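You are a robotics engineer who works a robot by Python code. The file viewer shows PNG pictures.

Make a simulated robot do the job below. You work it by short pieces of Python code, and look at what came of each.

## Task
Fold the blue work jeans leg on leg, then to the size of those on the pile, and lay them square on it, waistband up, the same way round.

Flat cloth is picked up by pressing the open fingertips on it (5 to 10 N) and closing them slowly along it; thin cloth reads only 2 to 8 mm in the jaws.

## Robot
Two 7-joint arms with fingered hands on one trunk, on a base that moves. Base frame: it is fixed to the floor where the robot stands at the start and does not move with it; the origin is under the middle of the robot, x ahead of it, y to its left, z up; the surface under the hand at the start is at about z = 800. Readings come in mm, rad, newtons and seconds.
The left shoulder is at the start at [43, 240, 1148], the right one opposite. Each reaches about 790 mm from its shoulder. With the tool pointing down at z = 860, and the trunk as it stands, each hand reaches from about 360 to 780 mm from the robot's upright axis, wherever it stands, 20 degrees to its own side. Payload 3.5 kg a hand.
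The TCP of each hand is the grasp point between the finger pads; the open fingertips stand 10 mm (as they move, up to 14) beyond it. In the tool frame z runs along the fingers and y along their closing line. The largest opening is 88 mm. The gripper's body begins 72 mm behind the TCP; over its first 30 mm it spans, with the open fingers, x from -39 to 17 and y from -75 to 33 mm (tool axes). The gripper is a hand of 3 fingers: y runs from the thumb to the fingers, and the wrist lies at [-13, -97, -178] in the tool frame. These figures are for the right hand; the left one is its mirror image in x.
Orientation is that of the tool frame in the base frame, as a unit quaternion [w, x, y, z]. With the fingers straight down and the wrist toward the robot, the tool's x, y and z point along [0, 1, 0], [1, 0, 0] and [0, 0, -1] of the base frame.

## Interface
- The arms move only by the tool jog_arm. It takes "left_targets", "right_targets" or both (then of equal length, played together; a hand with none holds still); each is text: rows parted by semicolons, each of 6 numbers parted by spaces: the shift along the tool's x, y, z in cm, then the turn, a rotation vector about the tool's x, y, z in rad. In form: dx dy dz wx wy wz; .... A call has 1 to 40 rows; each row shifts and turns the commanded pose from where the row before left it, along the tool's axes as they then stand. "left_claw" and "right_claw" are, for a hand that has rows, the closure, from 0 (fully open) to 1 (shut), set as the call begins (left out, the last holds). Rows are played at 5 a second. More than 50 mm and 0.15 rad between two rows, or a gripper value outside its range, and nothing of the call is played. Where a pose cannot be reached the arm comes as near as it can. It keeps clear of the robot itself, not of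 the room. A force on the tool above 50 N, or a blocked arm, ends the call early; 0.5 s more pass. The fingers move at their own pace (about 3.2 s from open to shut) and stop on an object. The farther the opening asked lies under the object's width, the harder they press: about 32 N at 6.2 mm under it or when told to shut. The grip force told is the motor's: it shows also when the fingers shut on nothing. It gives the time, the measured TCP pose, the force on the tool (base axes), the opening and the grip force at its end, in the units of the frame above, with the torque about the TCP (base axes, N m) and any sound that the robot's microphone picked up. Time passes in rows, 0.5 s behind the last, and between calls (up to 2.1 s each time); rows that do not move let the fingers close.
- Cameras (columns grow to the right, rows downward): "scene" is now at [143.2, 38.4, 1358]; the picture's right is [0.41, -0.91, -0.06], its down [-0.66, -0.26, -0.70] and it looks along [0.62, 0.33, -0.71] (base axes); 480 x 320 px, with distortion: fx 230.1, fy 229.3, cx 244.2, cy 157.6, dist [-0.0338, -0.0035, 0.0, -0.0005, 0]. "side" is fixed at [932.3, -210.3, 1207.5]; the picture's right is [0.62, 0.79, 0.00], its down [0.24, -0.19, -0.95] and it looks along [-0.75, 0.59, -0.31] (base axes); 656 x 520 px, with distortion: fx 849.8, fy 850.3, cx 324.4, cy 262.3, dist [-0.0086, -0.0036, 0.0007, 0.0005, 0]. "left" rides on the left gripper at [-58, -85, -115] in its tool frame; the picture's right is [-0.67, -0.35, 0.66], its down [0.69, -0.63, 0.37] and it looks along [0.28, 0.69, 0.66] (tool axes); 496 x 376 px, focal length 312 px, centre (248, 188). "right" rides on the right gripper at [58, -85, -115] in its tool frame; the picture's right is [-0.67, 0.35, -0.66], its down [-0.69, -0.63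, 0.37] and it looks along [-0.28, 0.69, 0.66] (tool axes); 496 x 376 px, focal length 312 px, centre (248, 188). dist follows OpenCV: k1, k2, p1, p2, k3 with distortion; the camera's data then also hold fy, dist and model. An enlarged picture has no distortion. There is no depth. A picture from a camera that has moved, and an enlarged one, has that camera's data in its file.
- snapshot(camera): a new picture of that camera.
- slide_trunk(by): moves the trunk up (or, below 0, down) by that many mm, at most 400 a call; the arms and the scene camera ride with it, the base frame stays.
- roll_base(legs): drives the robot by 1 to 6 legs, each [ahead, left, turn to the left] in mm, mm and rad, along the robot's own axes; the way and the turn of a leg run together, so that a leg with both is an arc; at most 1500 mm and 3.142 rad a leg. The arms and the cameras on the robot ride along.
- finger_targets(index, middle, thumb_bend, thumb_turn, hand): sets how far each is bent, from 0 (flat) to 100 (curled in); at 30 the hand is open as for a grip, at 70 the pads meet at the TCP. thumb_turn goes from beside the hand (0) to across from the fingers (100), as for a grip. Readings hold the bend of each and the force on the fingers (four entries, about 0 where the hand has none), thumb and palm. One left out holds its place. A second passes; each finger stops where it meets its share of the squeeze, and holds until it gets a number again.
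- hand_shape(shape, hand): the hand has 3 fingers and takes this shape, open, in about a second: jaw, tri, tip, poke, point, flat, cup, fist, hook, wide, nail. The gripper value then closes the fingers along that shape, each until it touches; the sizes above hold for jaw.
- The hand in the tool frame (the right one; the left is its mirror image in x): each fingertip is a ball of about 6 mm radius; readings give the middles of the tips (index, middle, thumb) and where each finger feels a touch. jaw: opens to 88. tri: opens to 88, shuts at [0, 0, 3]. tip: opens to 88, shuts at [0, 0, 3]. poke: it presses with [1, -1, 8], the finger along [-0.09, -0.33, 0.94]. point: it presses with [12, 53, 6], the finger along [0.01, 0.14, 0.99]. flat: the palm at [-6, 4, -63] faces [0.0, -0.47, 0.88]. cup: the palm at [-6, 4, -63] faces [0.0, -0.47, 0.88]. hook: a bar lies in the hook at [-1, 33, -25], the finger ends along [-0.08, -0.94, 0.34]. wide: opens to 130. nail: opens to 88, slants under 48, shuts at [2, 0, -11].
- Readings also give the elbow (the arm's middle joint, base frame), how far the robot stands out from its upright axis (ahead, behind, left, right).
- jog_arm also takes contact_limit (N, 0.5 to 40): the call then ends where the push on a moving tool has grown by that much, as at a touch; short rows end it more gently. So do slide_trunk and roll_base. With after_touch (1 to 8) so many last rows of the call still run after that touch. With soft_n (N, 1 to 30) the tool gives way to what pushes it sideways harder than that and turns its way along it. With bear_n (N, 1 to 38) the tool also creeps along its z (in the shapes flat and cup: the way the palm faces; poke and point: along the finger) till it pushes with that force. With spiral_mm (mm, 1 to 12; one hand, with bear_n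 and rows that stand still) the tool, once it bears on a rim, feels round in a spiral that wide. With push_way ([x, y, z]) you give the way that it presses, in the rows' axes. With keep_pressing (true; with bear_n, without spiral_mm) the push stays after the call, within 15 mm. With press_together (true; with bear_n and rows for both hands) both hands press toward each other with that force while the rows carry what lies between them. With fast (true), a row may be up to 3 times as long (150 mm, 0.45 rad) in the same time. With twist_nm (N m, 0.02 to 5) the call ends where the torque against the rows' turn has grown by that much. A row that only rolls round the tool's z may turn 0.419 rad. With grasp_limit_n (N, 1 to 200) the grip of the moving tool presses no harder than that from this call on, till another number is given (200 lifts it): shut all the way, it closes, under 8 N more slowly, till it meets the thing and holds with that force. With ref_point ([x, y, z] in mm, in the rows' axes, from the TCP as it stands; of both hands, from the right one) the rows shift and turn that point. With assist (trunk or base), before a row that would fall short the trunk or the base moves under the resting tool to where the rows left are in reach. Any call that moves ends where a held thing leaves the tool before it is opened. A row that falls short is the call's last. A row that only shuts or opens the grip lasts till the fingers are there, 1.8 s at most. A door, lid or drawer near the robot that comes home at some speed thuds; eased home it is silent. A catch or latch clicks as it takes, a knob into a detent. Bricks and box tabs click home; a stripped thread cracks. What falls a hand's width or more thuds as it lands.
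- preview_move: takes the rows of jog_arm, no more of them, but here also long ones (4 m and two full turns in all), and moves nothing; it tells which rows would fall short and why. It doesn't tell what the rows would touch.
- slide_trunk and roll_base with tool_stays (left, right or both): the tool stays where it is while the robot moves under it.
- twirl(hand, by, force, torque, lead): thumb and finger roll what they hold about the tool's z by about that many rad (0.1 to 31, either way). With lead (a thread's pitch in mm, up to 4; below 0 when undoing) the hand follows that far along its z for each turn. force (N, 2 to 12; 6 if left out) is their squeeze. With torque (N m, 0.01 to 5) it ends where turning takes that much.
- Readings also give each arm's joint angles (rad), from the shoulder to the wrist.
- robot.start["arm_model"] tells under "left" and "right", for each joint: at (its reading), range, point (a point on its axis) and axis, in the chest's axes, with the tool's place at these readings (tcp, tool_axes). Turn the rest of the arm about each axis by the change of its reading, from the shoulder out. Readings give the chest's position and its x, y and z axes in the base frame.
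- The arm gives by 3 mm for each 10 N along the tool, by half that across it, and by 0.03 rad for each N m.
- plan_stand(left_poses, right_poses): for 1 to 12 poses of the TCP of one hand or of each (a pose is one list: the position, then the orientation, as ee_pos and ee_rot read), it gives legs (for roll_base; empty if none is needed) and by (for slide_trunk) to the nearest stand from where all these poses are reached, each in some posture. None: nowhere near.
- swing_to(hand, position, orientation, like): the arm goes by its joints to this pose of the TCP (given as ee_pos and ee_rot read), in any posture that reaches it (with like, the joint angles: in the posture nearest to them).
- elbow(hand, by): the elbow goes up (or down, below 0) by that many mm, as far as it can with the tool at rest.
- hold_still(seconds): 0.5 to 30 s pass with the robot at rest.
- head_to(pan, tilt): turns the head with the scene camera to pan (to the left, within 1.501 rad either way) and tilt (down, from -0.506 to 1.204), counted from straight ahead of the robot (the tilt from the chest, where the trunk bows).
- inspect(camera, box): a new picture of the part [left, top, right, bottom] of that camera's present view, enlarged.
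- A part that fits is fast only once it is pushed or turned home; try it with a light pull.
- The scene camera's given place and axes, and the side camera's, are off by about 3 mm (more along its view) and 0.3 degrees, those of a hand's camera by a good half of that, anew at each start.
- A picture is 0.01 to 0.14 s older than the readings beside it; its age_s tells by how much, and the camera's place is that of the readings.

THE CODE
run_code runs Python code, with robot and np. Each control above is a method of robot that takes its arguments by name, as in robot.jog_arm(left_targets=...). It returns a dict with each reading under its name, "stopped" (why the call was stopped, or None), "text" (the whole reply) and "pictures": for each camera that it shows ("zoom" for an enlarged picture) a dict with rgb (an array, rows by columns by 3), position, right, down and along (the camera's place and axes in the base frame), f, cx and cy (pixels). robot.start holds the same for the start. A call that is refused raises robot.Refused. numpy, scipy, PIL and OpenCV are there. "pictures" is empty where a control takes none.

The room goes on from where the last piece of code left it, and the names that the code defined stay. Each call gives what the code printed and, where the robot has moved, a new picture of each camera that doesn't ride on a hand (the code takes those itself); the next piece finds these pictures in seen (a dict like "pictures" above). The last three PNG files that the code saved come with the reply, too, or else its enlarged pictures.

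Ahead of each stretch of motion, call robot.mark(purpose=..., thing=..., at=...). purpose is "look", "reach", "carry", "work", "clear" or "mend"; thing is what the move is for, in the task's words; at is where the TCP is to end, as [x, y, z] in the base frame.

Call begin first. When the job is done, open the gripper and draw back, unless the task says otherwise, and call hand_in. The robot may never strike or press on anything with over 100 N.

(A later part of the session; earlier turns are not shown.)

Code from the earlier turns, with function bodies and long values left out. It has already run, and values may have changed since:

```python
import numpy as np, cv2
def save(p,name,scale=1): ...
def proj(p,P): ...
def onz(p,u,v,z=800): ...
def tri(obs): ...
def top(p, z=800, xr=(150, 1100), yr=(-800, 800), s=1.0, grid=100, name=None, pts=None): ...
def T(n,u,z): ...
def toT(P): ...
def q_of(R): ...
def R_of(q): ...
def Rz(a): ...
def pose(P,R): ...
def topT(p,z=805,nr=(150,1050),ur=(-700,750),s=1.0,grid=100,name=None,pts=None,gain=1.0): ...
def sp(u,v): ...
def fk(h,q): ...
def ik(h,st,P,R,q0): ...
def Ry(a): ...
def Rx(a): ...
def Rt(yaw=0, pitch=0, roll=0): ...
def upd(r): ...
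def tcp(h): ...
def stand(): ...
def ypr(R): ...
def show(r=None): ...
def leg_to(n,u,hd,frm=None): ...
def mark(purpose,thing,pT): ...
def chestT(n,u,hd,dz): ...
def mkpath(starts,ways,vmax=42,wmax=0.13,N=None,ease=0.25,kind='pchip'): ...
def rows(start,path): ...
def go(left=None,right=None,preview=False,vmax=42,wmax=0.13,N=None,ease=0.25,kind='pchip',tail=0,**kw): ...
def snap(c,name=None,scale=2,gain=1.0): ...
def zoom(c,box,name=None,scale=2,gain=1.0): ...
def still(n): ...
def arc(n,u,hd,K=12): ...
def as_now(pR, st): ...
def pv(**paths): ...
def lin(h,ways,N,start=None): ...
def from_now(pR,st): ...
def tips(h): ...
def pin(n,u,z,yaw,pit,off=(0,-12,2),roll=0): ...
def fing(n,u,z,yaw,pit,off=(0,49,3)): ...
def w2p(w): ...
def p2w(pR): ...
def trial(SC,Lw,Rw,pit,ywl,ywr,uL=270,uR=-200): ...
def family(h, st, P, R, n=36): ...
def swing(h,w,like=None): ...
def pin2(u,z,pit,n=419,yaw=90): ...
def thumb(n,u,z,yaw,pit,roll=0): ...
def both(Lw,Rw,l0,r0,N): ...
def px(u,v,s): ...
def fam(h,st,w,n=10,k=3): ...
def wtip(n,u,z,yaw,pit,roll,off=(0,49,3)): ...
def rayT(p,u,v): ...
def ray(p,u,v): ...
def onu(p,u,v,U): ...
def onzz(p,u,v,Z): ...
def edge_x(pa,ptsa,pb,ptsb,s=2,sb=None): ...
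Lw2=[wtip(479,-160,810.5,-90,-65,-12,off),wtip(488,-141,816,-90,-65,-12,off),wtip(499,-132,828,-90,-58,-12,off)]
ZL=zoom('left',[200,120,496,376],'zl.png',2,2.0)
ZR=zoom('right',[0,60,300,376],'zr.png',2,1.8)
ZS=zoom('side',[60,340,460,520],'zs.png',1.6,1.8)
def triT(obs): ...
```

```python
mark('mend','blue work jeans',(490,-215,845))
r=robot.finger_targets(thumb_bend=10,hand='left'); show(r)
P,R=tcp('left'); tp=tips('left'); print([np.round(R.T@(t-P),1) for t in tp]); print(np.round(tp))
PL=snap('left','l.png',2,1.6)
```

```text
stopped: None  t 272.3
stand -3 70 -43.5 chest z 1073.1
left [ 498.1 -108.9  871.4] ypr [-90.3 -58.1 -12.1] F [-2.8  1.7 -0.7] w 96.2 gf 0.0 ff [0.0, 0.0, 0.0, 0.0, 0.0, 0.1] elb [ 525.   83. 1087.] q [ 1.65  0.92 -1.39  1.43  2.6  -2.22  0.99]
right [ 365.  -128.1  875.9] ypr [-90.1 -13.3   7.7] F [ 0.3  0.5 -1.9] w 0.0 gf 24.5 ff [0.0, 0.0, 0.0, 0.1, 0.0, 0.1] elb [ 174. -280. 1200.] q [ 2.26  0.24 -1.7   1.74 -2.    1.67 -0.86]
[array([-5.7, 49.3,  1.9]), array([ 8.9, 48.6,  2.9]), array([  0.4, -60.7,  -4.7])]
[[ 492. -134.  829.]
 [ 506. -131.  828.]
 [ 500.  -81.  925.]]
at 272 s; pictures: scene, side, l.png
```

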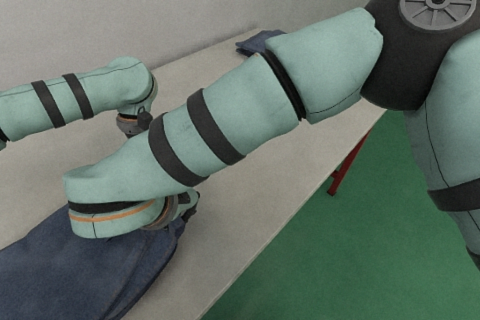

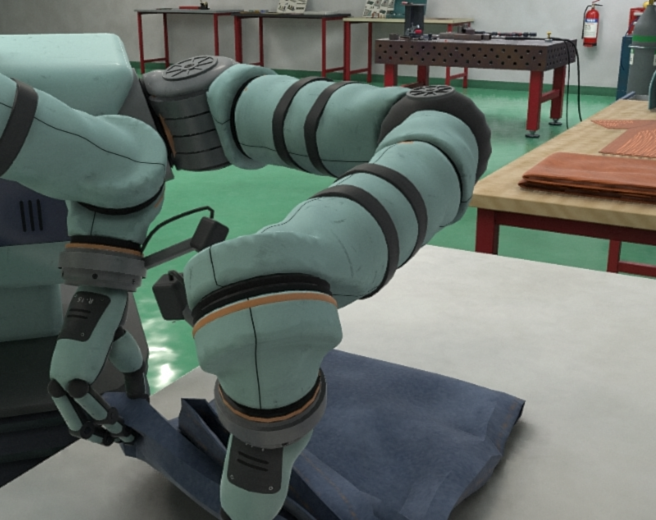

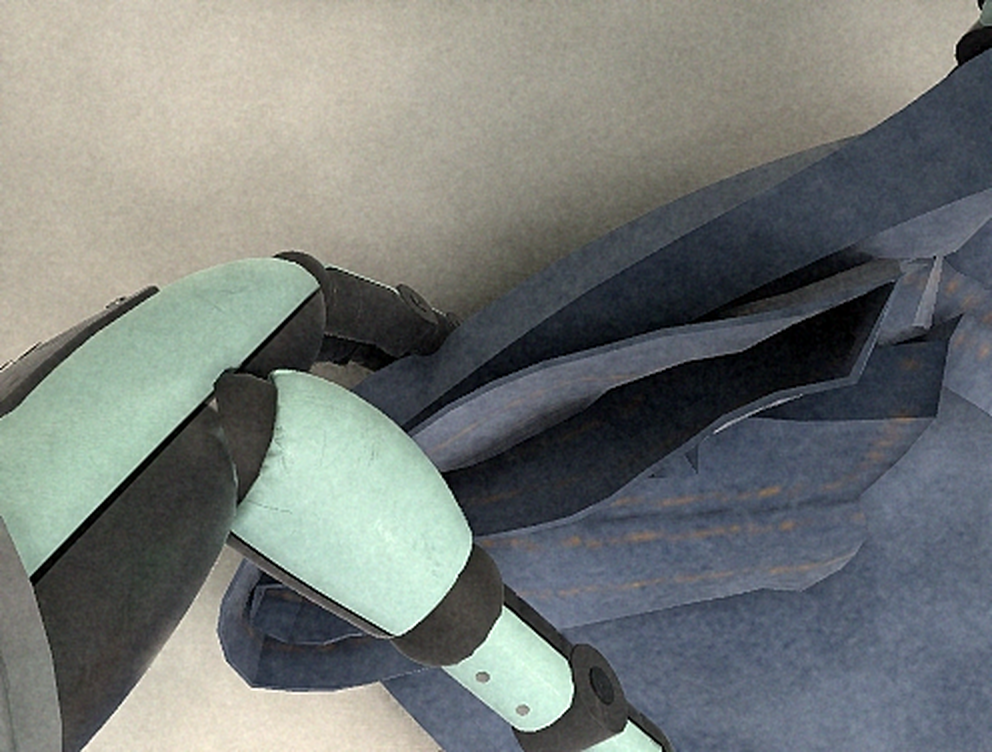

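```python
ZS=zoom('side',[200,380,500,520],'zs.png',1.6,2.2)
PL=snap('left','l.png',2,1.8)
for Z in (845,860,875,890):
    print(Z,[np.round(onzz(PL,*px(a,b,2),Z)[:2]) for a,b in [(250,688),(400,680),(570,625),(765,590),(800,590),(860,540)]])
toff=(0.4,-60.7,-4.7)
St=[wtip(497,-58,905,-90,-45,-12,toff),wtip(495,-38,872,-90,-27,-12,toff),wtip(494,-42,849,-90,-16,-12,toff),wtip(492,-75,854,-90,-18,-12,toff),wtip(490,-115,864,-90,-23,-12,toff),wtip(490,-150,870,-90,-26,-12,toff),wtip(490,-180,876,-90,-30,-12,toff)]
for w in St:
    P,R=w2p(w); print(np.round(w),'finger',np.round(P+R@np.array([8.9,48.6,2.9])),'cam',np.round(P+R@np.array([-58,-85,-115])))
r=go(left=St,preview=True,vmax=14,wmax=0.12); print(r['text'])
```

```text
845 [array([ 614., -100.]), array([576., -73.]), array([522., -55.]), array([468., -27.]), array([460., -20.]), array([437., -24.])]
860 [array([ 600., -106.]), array([566., -82.]), array([517., -66.]), array([468., -40.]), array([460., -34.]), array([440., -37.])]
875 [array([ 587., -113.]), array([556., -91.]), array([512., -76.]), array([468., -53.]), array([461., -48.]), array([442., -51.])]
890 [array([ 573., -119.]), array([ 546., -100.]), array([507., -87.]), array([468., -67.]), array([462., -62.]), array([445., -64.])]
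[496. -98. 859. -90. -45. -12.] finger [ 504. -129.  821.] cam [ 463. -126. 1007.]
[494. -90. 840. -90. -27. -12.] finger [ 502. -131.  814.] cam [461. -71. 990.]
[493. -99. 828. -90. -16. -12.] finger [ 501. -145.  810.] cam [460. -52. 971.]
[ 491. -131.  831.  -90.  -18.  -12.] finger [ 499. -176.  811.] cam [458. -89. 976.]
[ 489. -169.  836.  -90.  -23.  -12.] finger [ 497. -212.  813.] cam [ 456. -140.  984.]
[ 489. -203.  839.  -90.  -26.  -12.] finger [ 497. -244.  814.] cam [ 456. -181.  989.]
[ 489. -230.  842.  -90.  -30.  -12.] finger [ 497. -270.  813.] cam [ 456. -219.  992.]
rows 22
every row is in reach
left fingertips at the last pose, as now bent (base frame): [[551.0, -64.0, 816.0], [562.0, -57.0, 813.0], [521.0, 25.0, 876.0]]
every row is in reach
left fingertips at the last pose, as now bent (base frame): [[551.0, -64.0, 816.0], [562.0, -57.0, 813.0], [521.0, 25.0, 876.0]]
at 272 s; pictures: scene, side, zs.png, l.png
```

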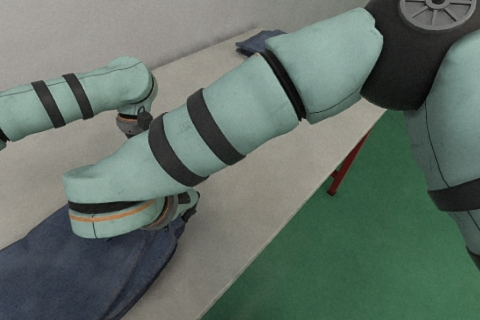

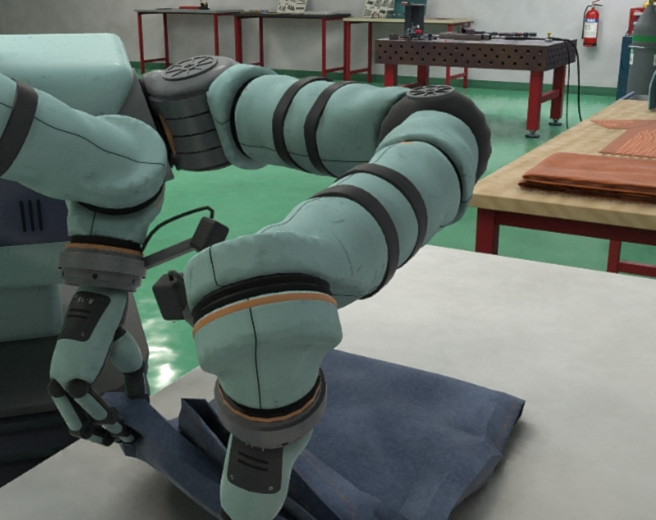

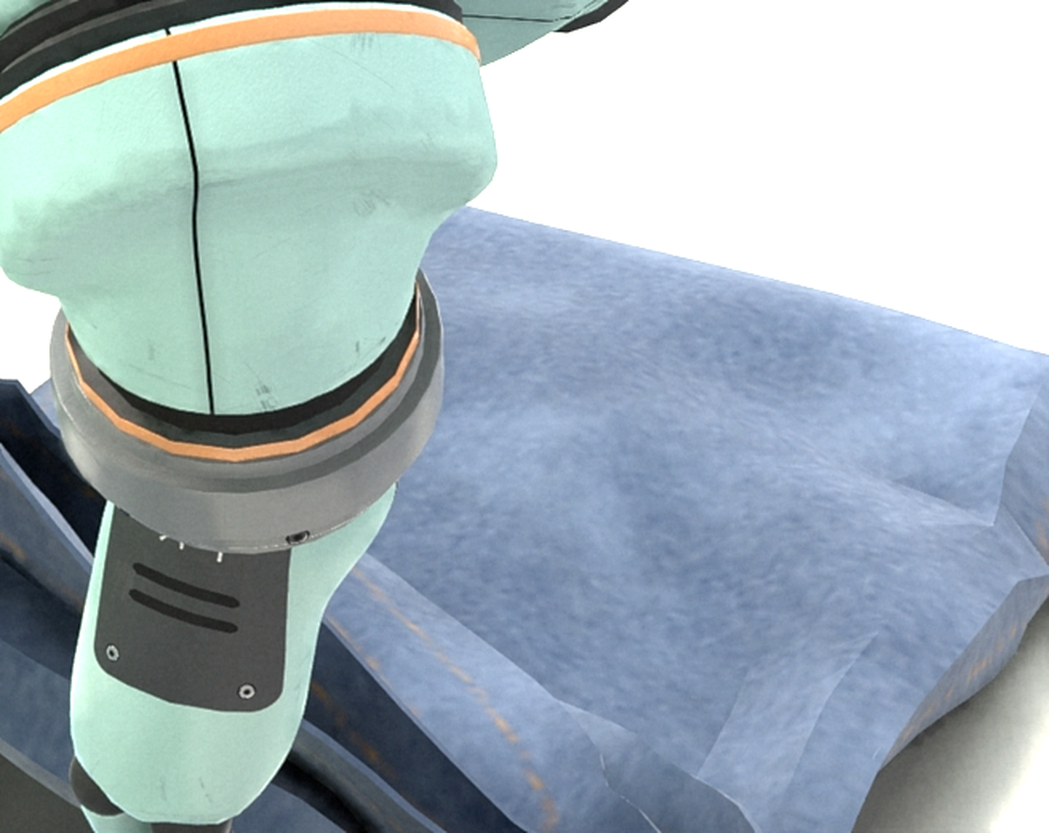

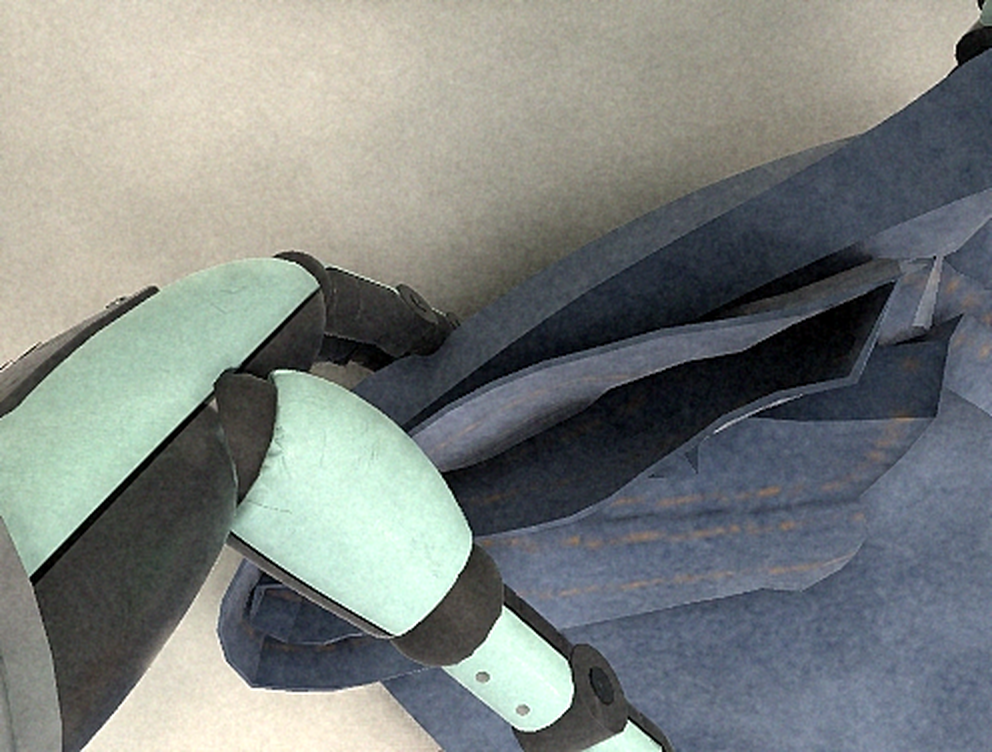

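```python
edge_x(ZS,[(365,555),(450,620),(560,700),(630,732),(740,805)],PL,[(250,688),(310,690),(400,680),(570,625),(765,590),(800,590),(840,570),(860,540)],s=1.6,sb=2)
print('ridge')
edge_x(ZS,[(330,625),(400,700),(470,780),(525,830)],PL,[(250,640),(380,635),(480,535),(570,515),(650,470),(700,438),(780,395),(850,383)],s=1.6,sb=2)
ZL=zoom('left',[80,200,496,376],'zl.png',2,2.2)
```

```text
(365, 555) err 0.0 [456. -11. 836.] [811. 585.]
(450, 620) err 0.0 [500. -50. 852.] [643. 612.]
(560, 700) err 0.1 [534. -63. 850.] [524. 640.]
(630, 732) err 0.0 [ 575. -115.  885.] [267. 689.]
(740, 805) err 2.0 [578. -70. 842.] [400. 680.]
ridge
(330, 625) err 0.1 [ 510. -117.  890.] [475. 540.]
(400, 700) err 0.2 [ 521. -107.  871.] [466. 549.]
(470, 780) err 0.2 [531. -98. 850.] [460. 555.]
(525, 830) err 0.0 [541. -91. 837.] [451. 564.]
at 272 s; pictures: zl.png
```

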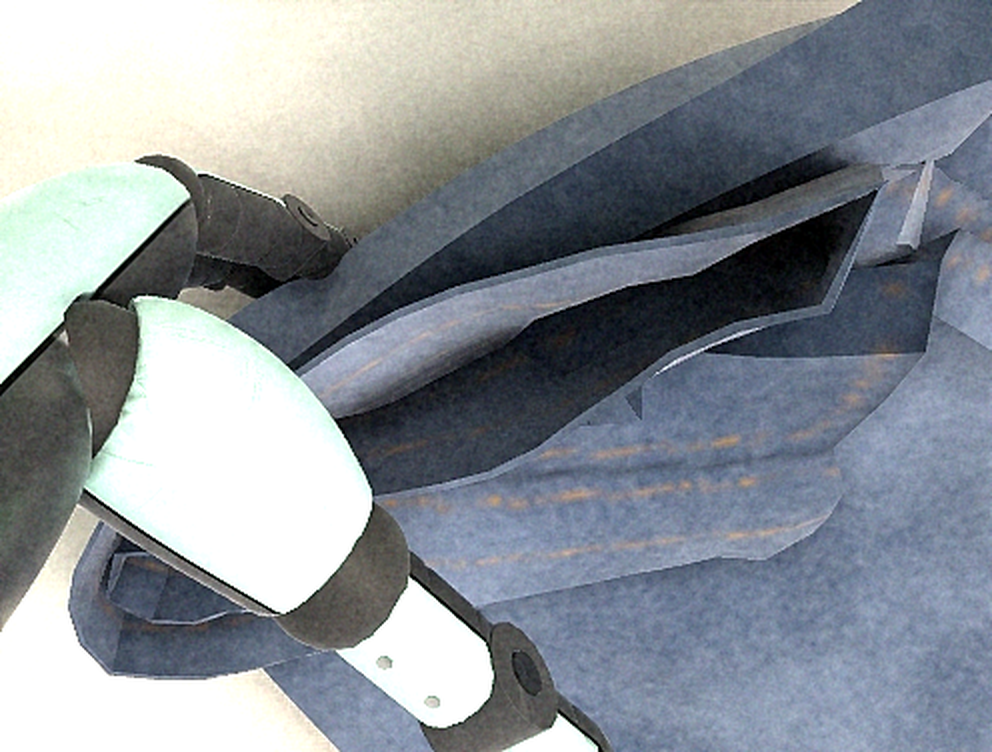

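```python
r=robot.hand_shape(shape='wide',hand='left'); show(r)
P,R=tcp('left'); tp=tips('left'); print([np.round(R.T@(t-P),1) for t in tp]); print(np.round(tp))
PL=snap('left','l.png',2,1.6)
```

```text
stopped: None  t 273.2
stand -3 70 -43.5 chest z 1073.1
left [ 498.3 -108.9  871.3] ypr [-90.3 -58.1 -12.1] F [-2.4  1.9 -0.6] w 129.9 gf 0.0 ff [0.0, 0.1, 0.2, 0.0, 0.0, 0.1] elb [ 525.   83. 1087.] q [ 1.65  0.92 -1.39  1.43  2.6  -2.22  0.99]
right [ 365.1 -128.   875.8] ypr [-90.1 -13.3   7.7] F [ 0.6  0.3 -2.2] w 0.0 gf 25.2 ff [0.0, 0.1, 0.0, 0.0, 0.0, 0.1] elb [ 174. -280. 1200.] q [ 2.26  0.24 -1.7   1.74 -2.    1.67 -0.86]
[array([ -5.6,  69.9, -11.8]), array([  8.9,  70. , -11.5]), array([  0.4, -71.3, -13.3])]
[[ 495. -157.  819.]
 [ 509. -154.  817.]
 [ 502.  -82.  939.]]
at 274 s; pictures: scene, side, l.png
```

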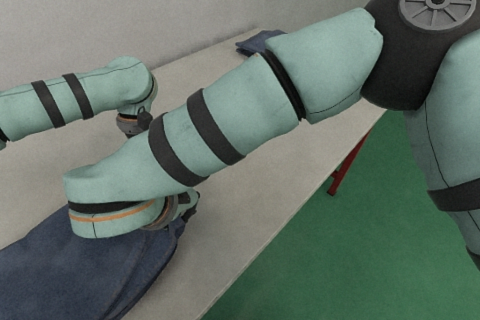

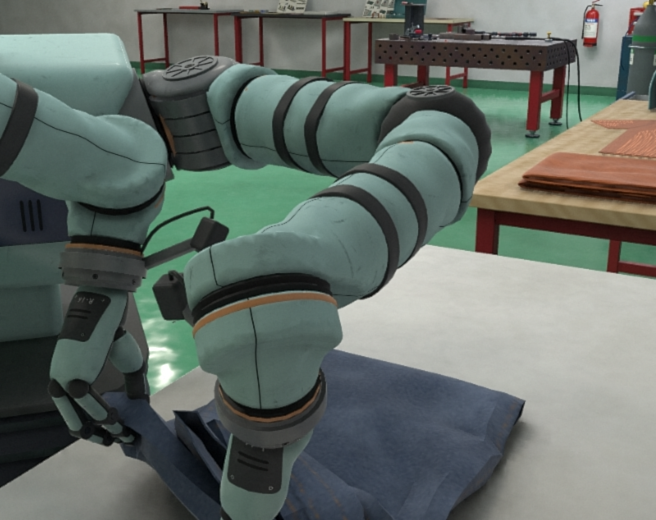

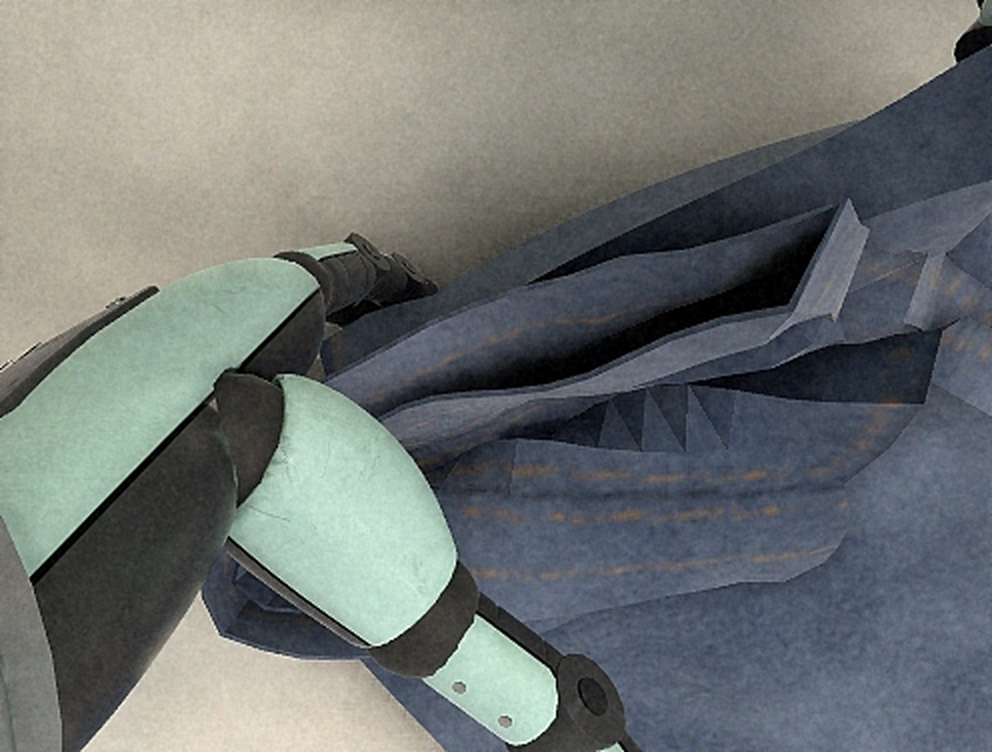

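```python
toff=(0.4,-71.3,-13.3)
St=[wtip(498,-60,916,-90,-44,-12,toff),wtip(494,-30,876,-90,-22,-12,toff),wtip(492,-24,839,-90,-7,-12,toff)]
St2=[wtip(491,-60,842,-90,-7,-12,toff),wtip(490,-100,851,-90,-10,-12,toff),wtip(490,-135,858,-90,-14,-12,toff),wtip(490,-168,862,-90,-19,-12,toff),wtip(490,-188,872,-90,-24,-12,toff)]
for w in St+St2:
    P,R=w2p(w); print(np.round(w),'finger',np.round(P+R@np.array([8.9,70,-11.5])))
r=go(left=St+St2,preview=True,vmax=14,wmax=0.12); print(r['text'][:200])
if 'every row' in r['text']:
    r=go(left=St,vmax=16,wmax=0.13)
    print(np.round(tips('left')))
    PL=snap('left','l.png',2,1.8); ZS=zoom('side',[100,340,500,520],'zs.png',1.6,2.0)
```

```text
[ 495. -102.  857.  -90.  -44.  -12.] finger [ 506. -159.  815.]
[491. -91. 837. -90. -22. -12.] finger [ 502. -160.  820.]
[489. -93. 817. -90.  -7. -12.] finger [ 500. -164.  818.]
[ 488. -129.  820.  -90.   -7.  -12.] finger [ 499. -200.  821.]
[ 487. -168.  826.  -90.  -10.  -12.] finger [ 498. -239.  823.]
[ 487. -201.  828.  -90.  -14.  -12.] finger [ 498. -271.  820.]
[ 487. -231.  827.  -90.  -19.  -12.] finger [ 498. -300.  813.]
[ 487. -248.  831.  -90.  -24.  -12.] finger [ 498. -316.  811.]
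rows 27
every row is in reach
left fingertips at the last pose, as now bent (base frame): [[568.0, -106.0, 815.0], [581.0, -99.0, 810.0], [524.0, 16.0, 871.0]]
every row is in reach
left fingertips at the last pose, as now bent (base frame): [[568.0, -106.0, 815.0], [581.0, -99.0, 810.0], [524.0, 16.0, 871.0]]
rows 8
stopped: None  t 275.9
   ["left joints allow a turn about the tool's z of: [1.396, -0.873]"]
stand -3 70 -43.5 chest z 1072.7
left [488.6 -93.3 817.5] ypr [-90.3  -7.1 -11.7] F [-1.7  0.5  0.9] w 129.0 gf 0.0 ff [0.0, 0.0, 0.0, 0.0, 0.1, 0.1] elb [ 514.  269. 1014.] q [ 0.87  1.31 -0.71  2.01  1.88 -1.2   0.39]
right [ 365.1 -128.   875.7] ypr [-90.1 -13.3   7.7] F [ 1.   0.2 -2.1] w 0.0 gf 25.4 ff [0.0, 0.0, 0.1, 0.0, 0.0, 0.1] elb [ 174. -281. 1199.] q [ 2.26  0.25 -1.7   1.74 -2.    1.67 -0.86]
[[ 486. -165.  821.]
 [ 500. -165.  817.]
 [ 492.  -24.  839.]]
at 276 s; pictures: scene, side, l.png, zs.png
```

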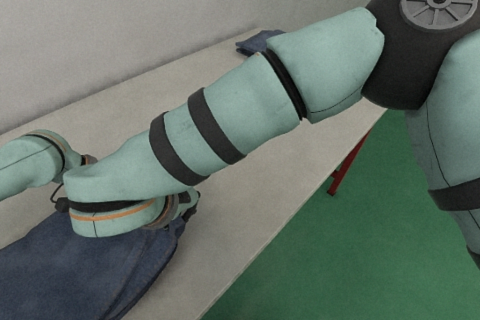

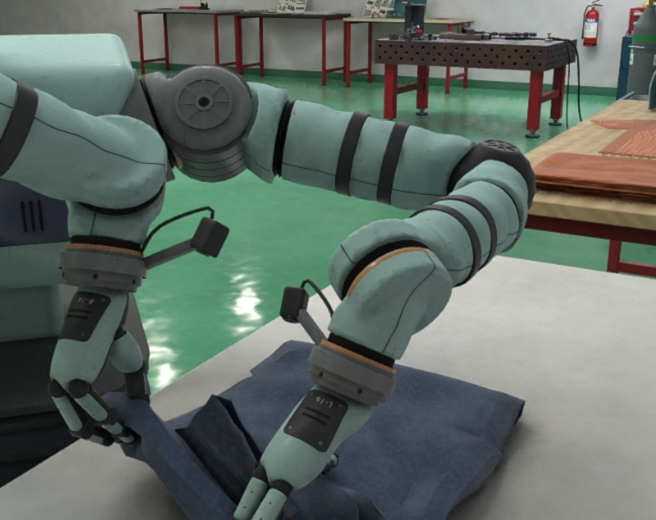

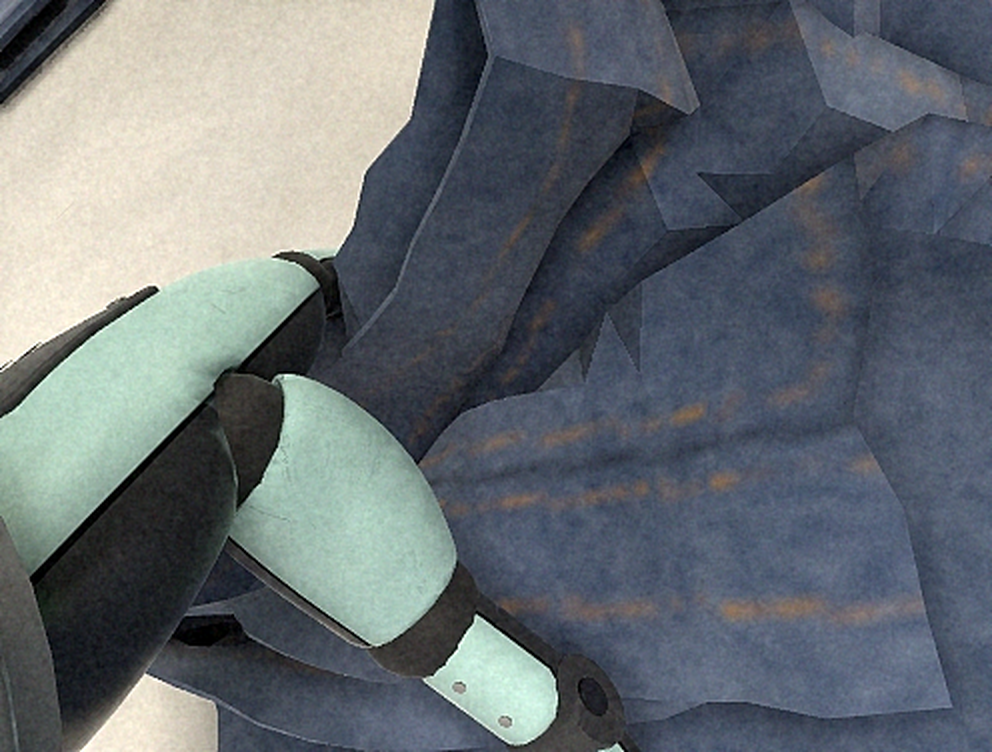

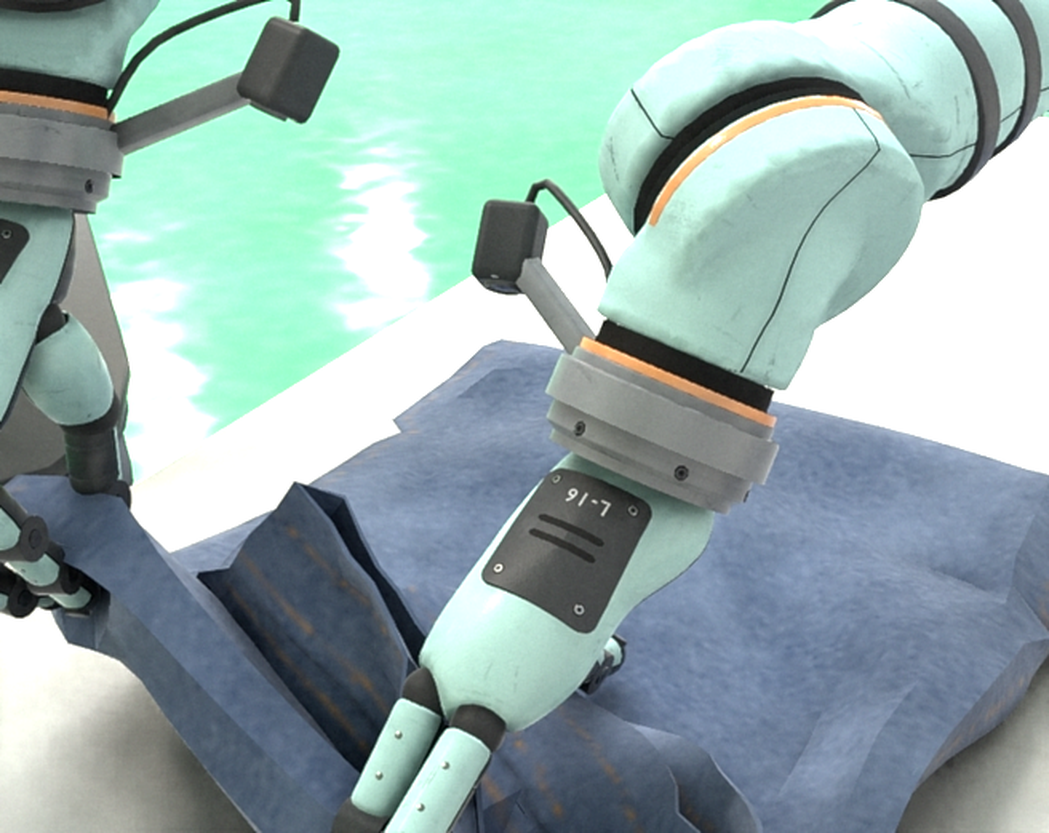

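```python
r=go(left=St2,vmax=12,wmax=0.12)
print(np.round(tips('left')))
PL=snap('left','l.png',2,1.8); PR=snap('right','r.png',2,1.5); ZS=zoom('side',[100,340,500,520],'zs.png',1.6,2.0)
```

```text
rows 15
stopped: None  t 279.1
   ["left joints allow a turn about the tool's z of: [0.873, -1.571]"]
stand -3 70 -43.5 chest z 1072.5
left [ 487.1 -247.9  830.8] ypr [-90.  -23.7 -12.5] F [-0.6  1.  -0.4] w 129.9 gf 0.1 ff [0.1, 0.1, 0.0, 0.0, 0.0, 0.0] elb [ 511.   61. 1020.] q [ 1.43  0.76 -1.02  1.34  2.02 -1.66  0.62]
right [ 365.  -128.2  875.8] ypr [-90.1 -13.3   7.7] F [ 0.4  0.  -1.7] w 0.0 gf 25.2 ff [0.0, 0.0, 0.0, 0.0, 0.0, 0.0] elb [ 174. -280. 1199.] q [ 2.27  0.24 -1.7   1.74 -2.    1.67 -0.86]
[[ 485. -317.  814.]
 [ 499. -316.  810.]
 [ 490. -188.  871.]]
at 280 s; pictures: scene, side, l.png, r.png, zs.png
```

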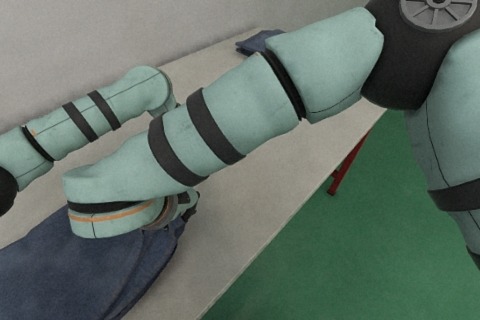

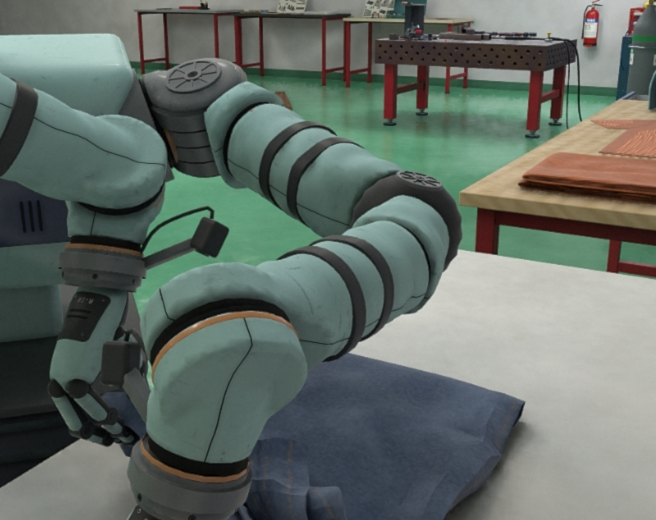

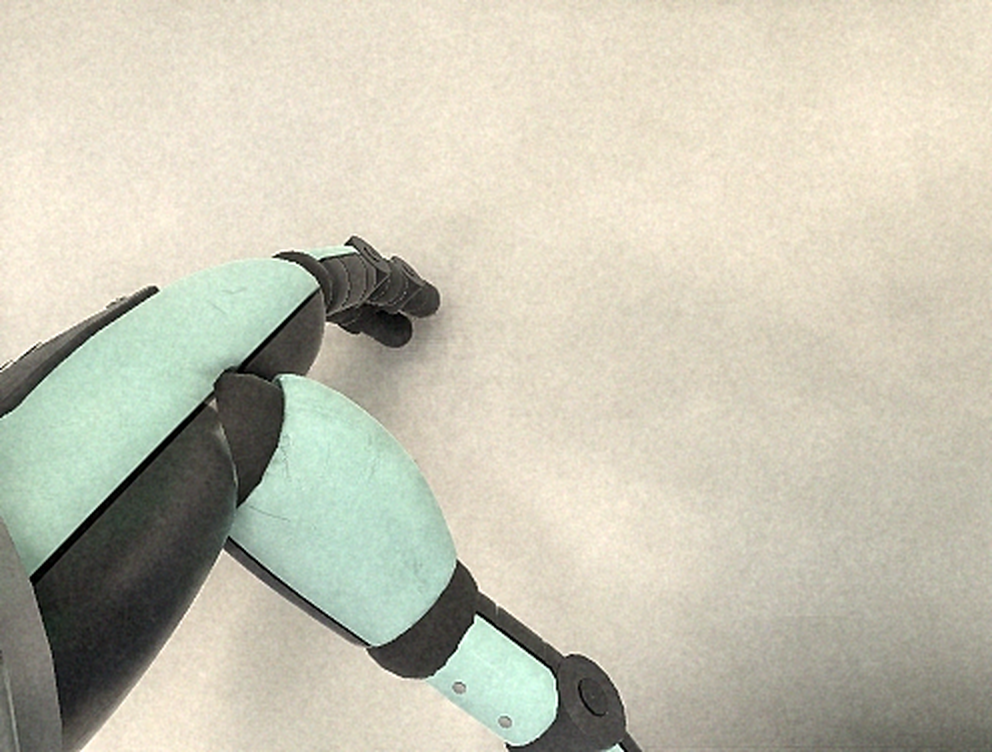

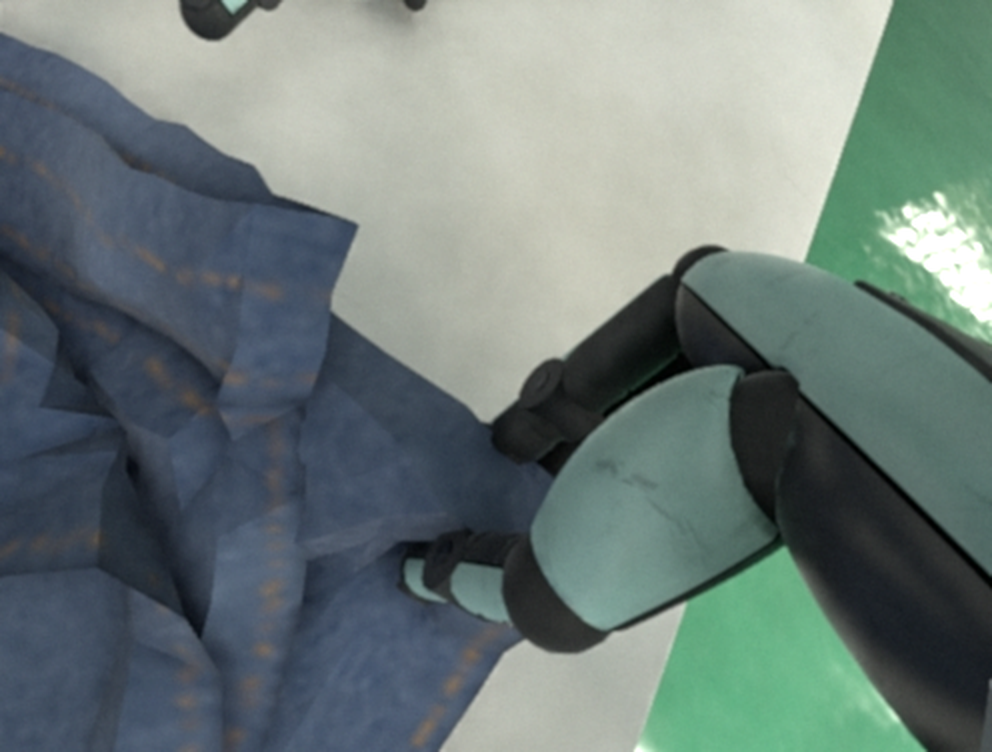

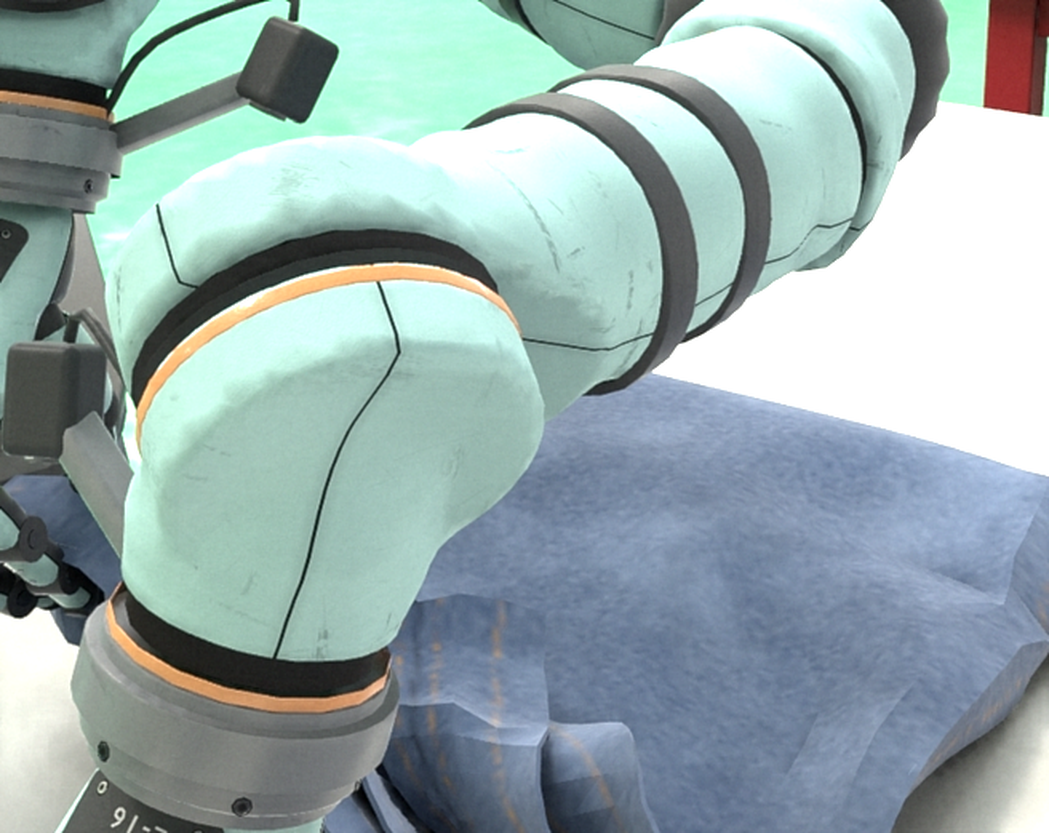

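```python
def toolpt(u,v,x):
    o=np.array([-58,-85,-115.]); d=np.array([-0.67,-0.35,0.66])*(u/2-248)/312+np.array([0.69,-0.63,0.37])*(v/2-188)/312+np.array([0.28,0.69,0.66])
    return np.round(o+(x-o[0])/d[0]*d,1)
for x in (-8,-10):
    print('open hub',toolpt(590,640,x),'closed hub',toolpt(547,550,x),'wide hub',toolpt(592,695,x),'finger hub open',toolpt(422,315,x-3),'closed',toolpt(992-545,385,x-3))
ZS=zoom('side',[220,430,420,520],'zs.png',1.6,2.0)
for Z in (825,835,845):
    print(Z,[np.round(onzz(ZS,*px(a,b,1.6),Z)[:2]) for a,b in [(460,150),(470,400),(600,400),(660,600)]], ZS['rgb'].shape)
ZC=zoom('scene',[0,160,240,320],'zc.png',2,1.8)
```

```text
open hub [ -8.  -45.6 -17.8] closed hub [ -8.  -26.8 -17.2] wide hub [ -8.  -55.4 -25.3] finger hub open [-11.   42.7 -27.2] closed [-11.   12.2 -30.8]
open hub [-10.  -47.2 -21.7] closed hub [-10.  -29.2 -21.1] wide hub [-10.  -56.5 -28.8] finger hub open [-13.   37.2 -30.9] closed [-13.    8.1 -34.4]
825 [array([401.,  88.]), array([448.,  11.]), array([467.,  21.]), array([503., -26.])] (521, 656, 3)
835 [array([411.,  71.]), array([456.,  -4.]), array([475.,   6.]), array([510., -40.])] (521, 656, 3)
845 [array([421.,  54.]), array([465., -19.]), array([483.,  -9.]), array([518., -54.])] (521, 656, 3)
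at 280 s; pictures: zs.png, zc.png
```

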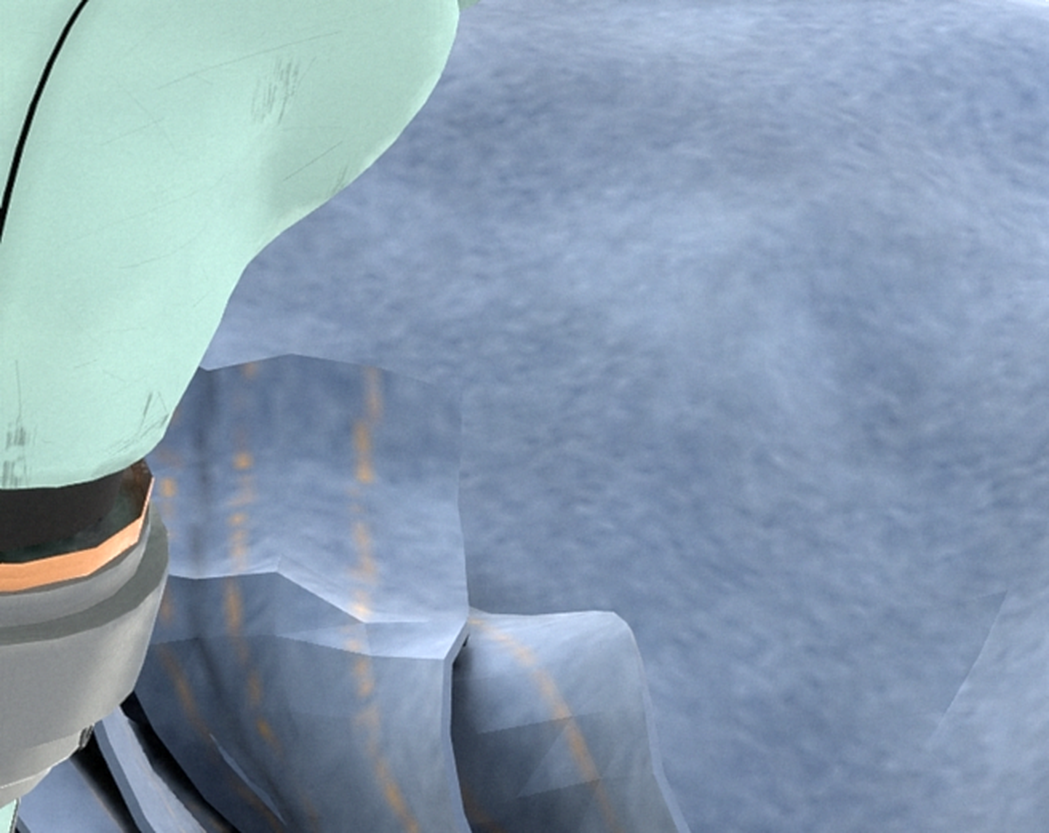

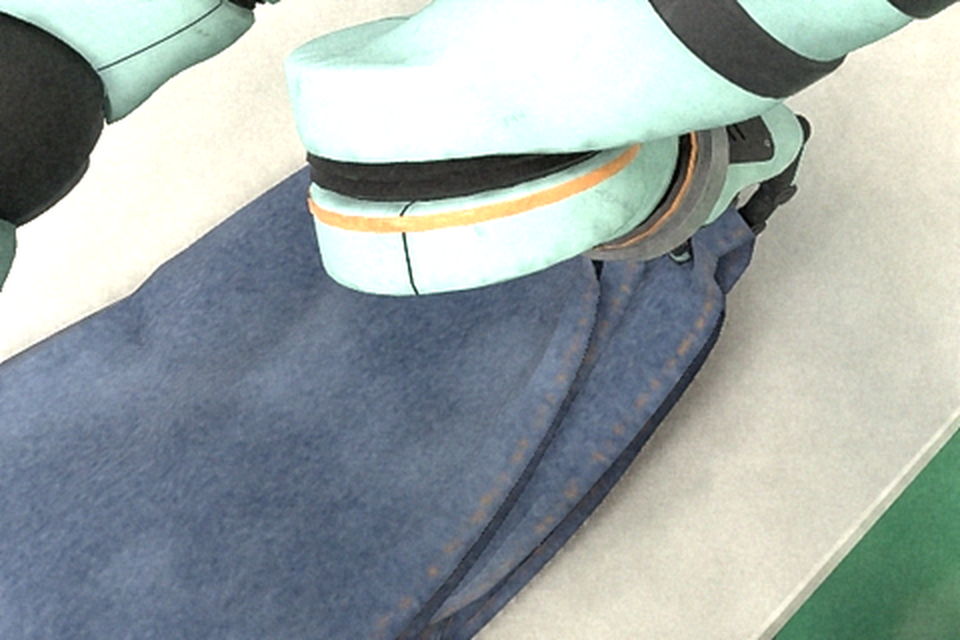

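```python
mark('mend','blue work jeans',(500,-10,890))
r=robot.finger_targets(index=15,middle=15,thumb_bend=66,hand='left'); show(r)
P,R=tcp('left'); tp=tips('left'); print([np.round(R.T@(t-P),1) for t in tp])
toff=tuple(R.T@(tp[2]-P)); foff=tuple(R.T@(tp[1]-P))
Bk=[wtip(494,-215,905,-90,-14,-12,toff),wtip(500,-130,935,-90,0,-12,toff),wtip(503,-50,925,-90,8,-12,toff),wtip(503,0,895,-90,12,-12,toff)]
r=go(left=Bk,preview=True,vmax=30); print(r['text'][:200])
if 'every row' in r['text']:
    r=go(left=Bk,vmax=30)
    print(np.round(tips('left')))
    PL=snap('left','l.png',2,1.8); PR=snap('right','r.png',2,1.5); ZS=zoom('side',[100,340,500,520],'zs.png',1.6,2.0)
```

```text
stopped: None  t 280.9
stand -3 70 -43.5 chest z 1072.6
left [ 487.5 -247.8  834.5] ypr [-89.7 -22.8 -12. ] F [-1.2  2.   4.4] w 70.6 gf 2.2 ff [0.0, 5.0, 0.0, 0.0, 0.0, 0.0] elb [ 512.   63. 1021.] q [ 1.43  0.76 -1.02  1.35  2.01 -1.65  0.62]
right [ 364.7 -127.3  875.8] ypr [-90.1 -13.3   7.7] F [ 0.7  0.1 -1.7] w 0.0 gf 24.9 ff [0.0, 0.0, 0.1, 0.1, 0.1, 0.1] elb [ 174. -280. 1199.] q [ 2.26  0.24 -1.7   1.74 -2.    1.67 -0.86]
[array([-7.1, 66.2, -6.8]), array([ 9.3, 69.1,  0.4]), array([  6.8, -17.2,   3.2])]
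rows 14
every row is in reach
left fingertips at the last pose, as now bent (base frame): [[485.0, 117.0, 925.0], [502.0, 114.0, 921.0], [464.0, 192.0, 897.0]]
every row is in reach
left fingertips at the last pose, as now bent (base frame): [[485.0, 117.0, 925.0], [502.0, 114.0, 921.0], [464.0, 192.0, 897.0]]
rows 14
stopped: None  t 284.5
   ["left joints allow a turn about the tool's z of: [1.047, -0.349]"]
stand -3 70 -43.5 chest z 1072.7
left [498.3 -17.4 904.3] ypr [-89.7  10.8 -12.3] F [-0.7 -1.6 -0.7] w 63.1 gf 0.0 ff [0.0, 0.0, 0.1, 0.0, 0.1, 0.1] elb [ 452.  382. 1082.] q [ 0.01  1.64  0.16  2.14  2.32 -0.86 -0.19]
right [ 365.  -128.   875.9] ypr [-90.1 -13.4   7.6] F [ 0.5  0.4 -1.2] w 0.0 gf 25.5 ff [0.0, 0.1, 0.0, 0.1, 0.0, 0.0] elb [ 174. -281. 1199.] q [ 2.26  0.25 -1.7   1.74 -2.    1.66 -0.86]
[[493. -81. 925.]
 [508. -87. 917.]
 [502.  -8. 900.]]
at 284 s; pictures: scene, side, l.png, r.png, zs.png
```

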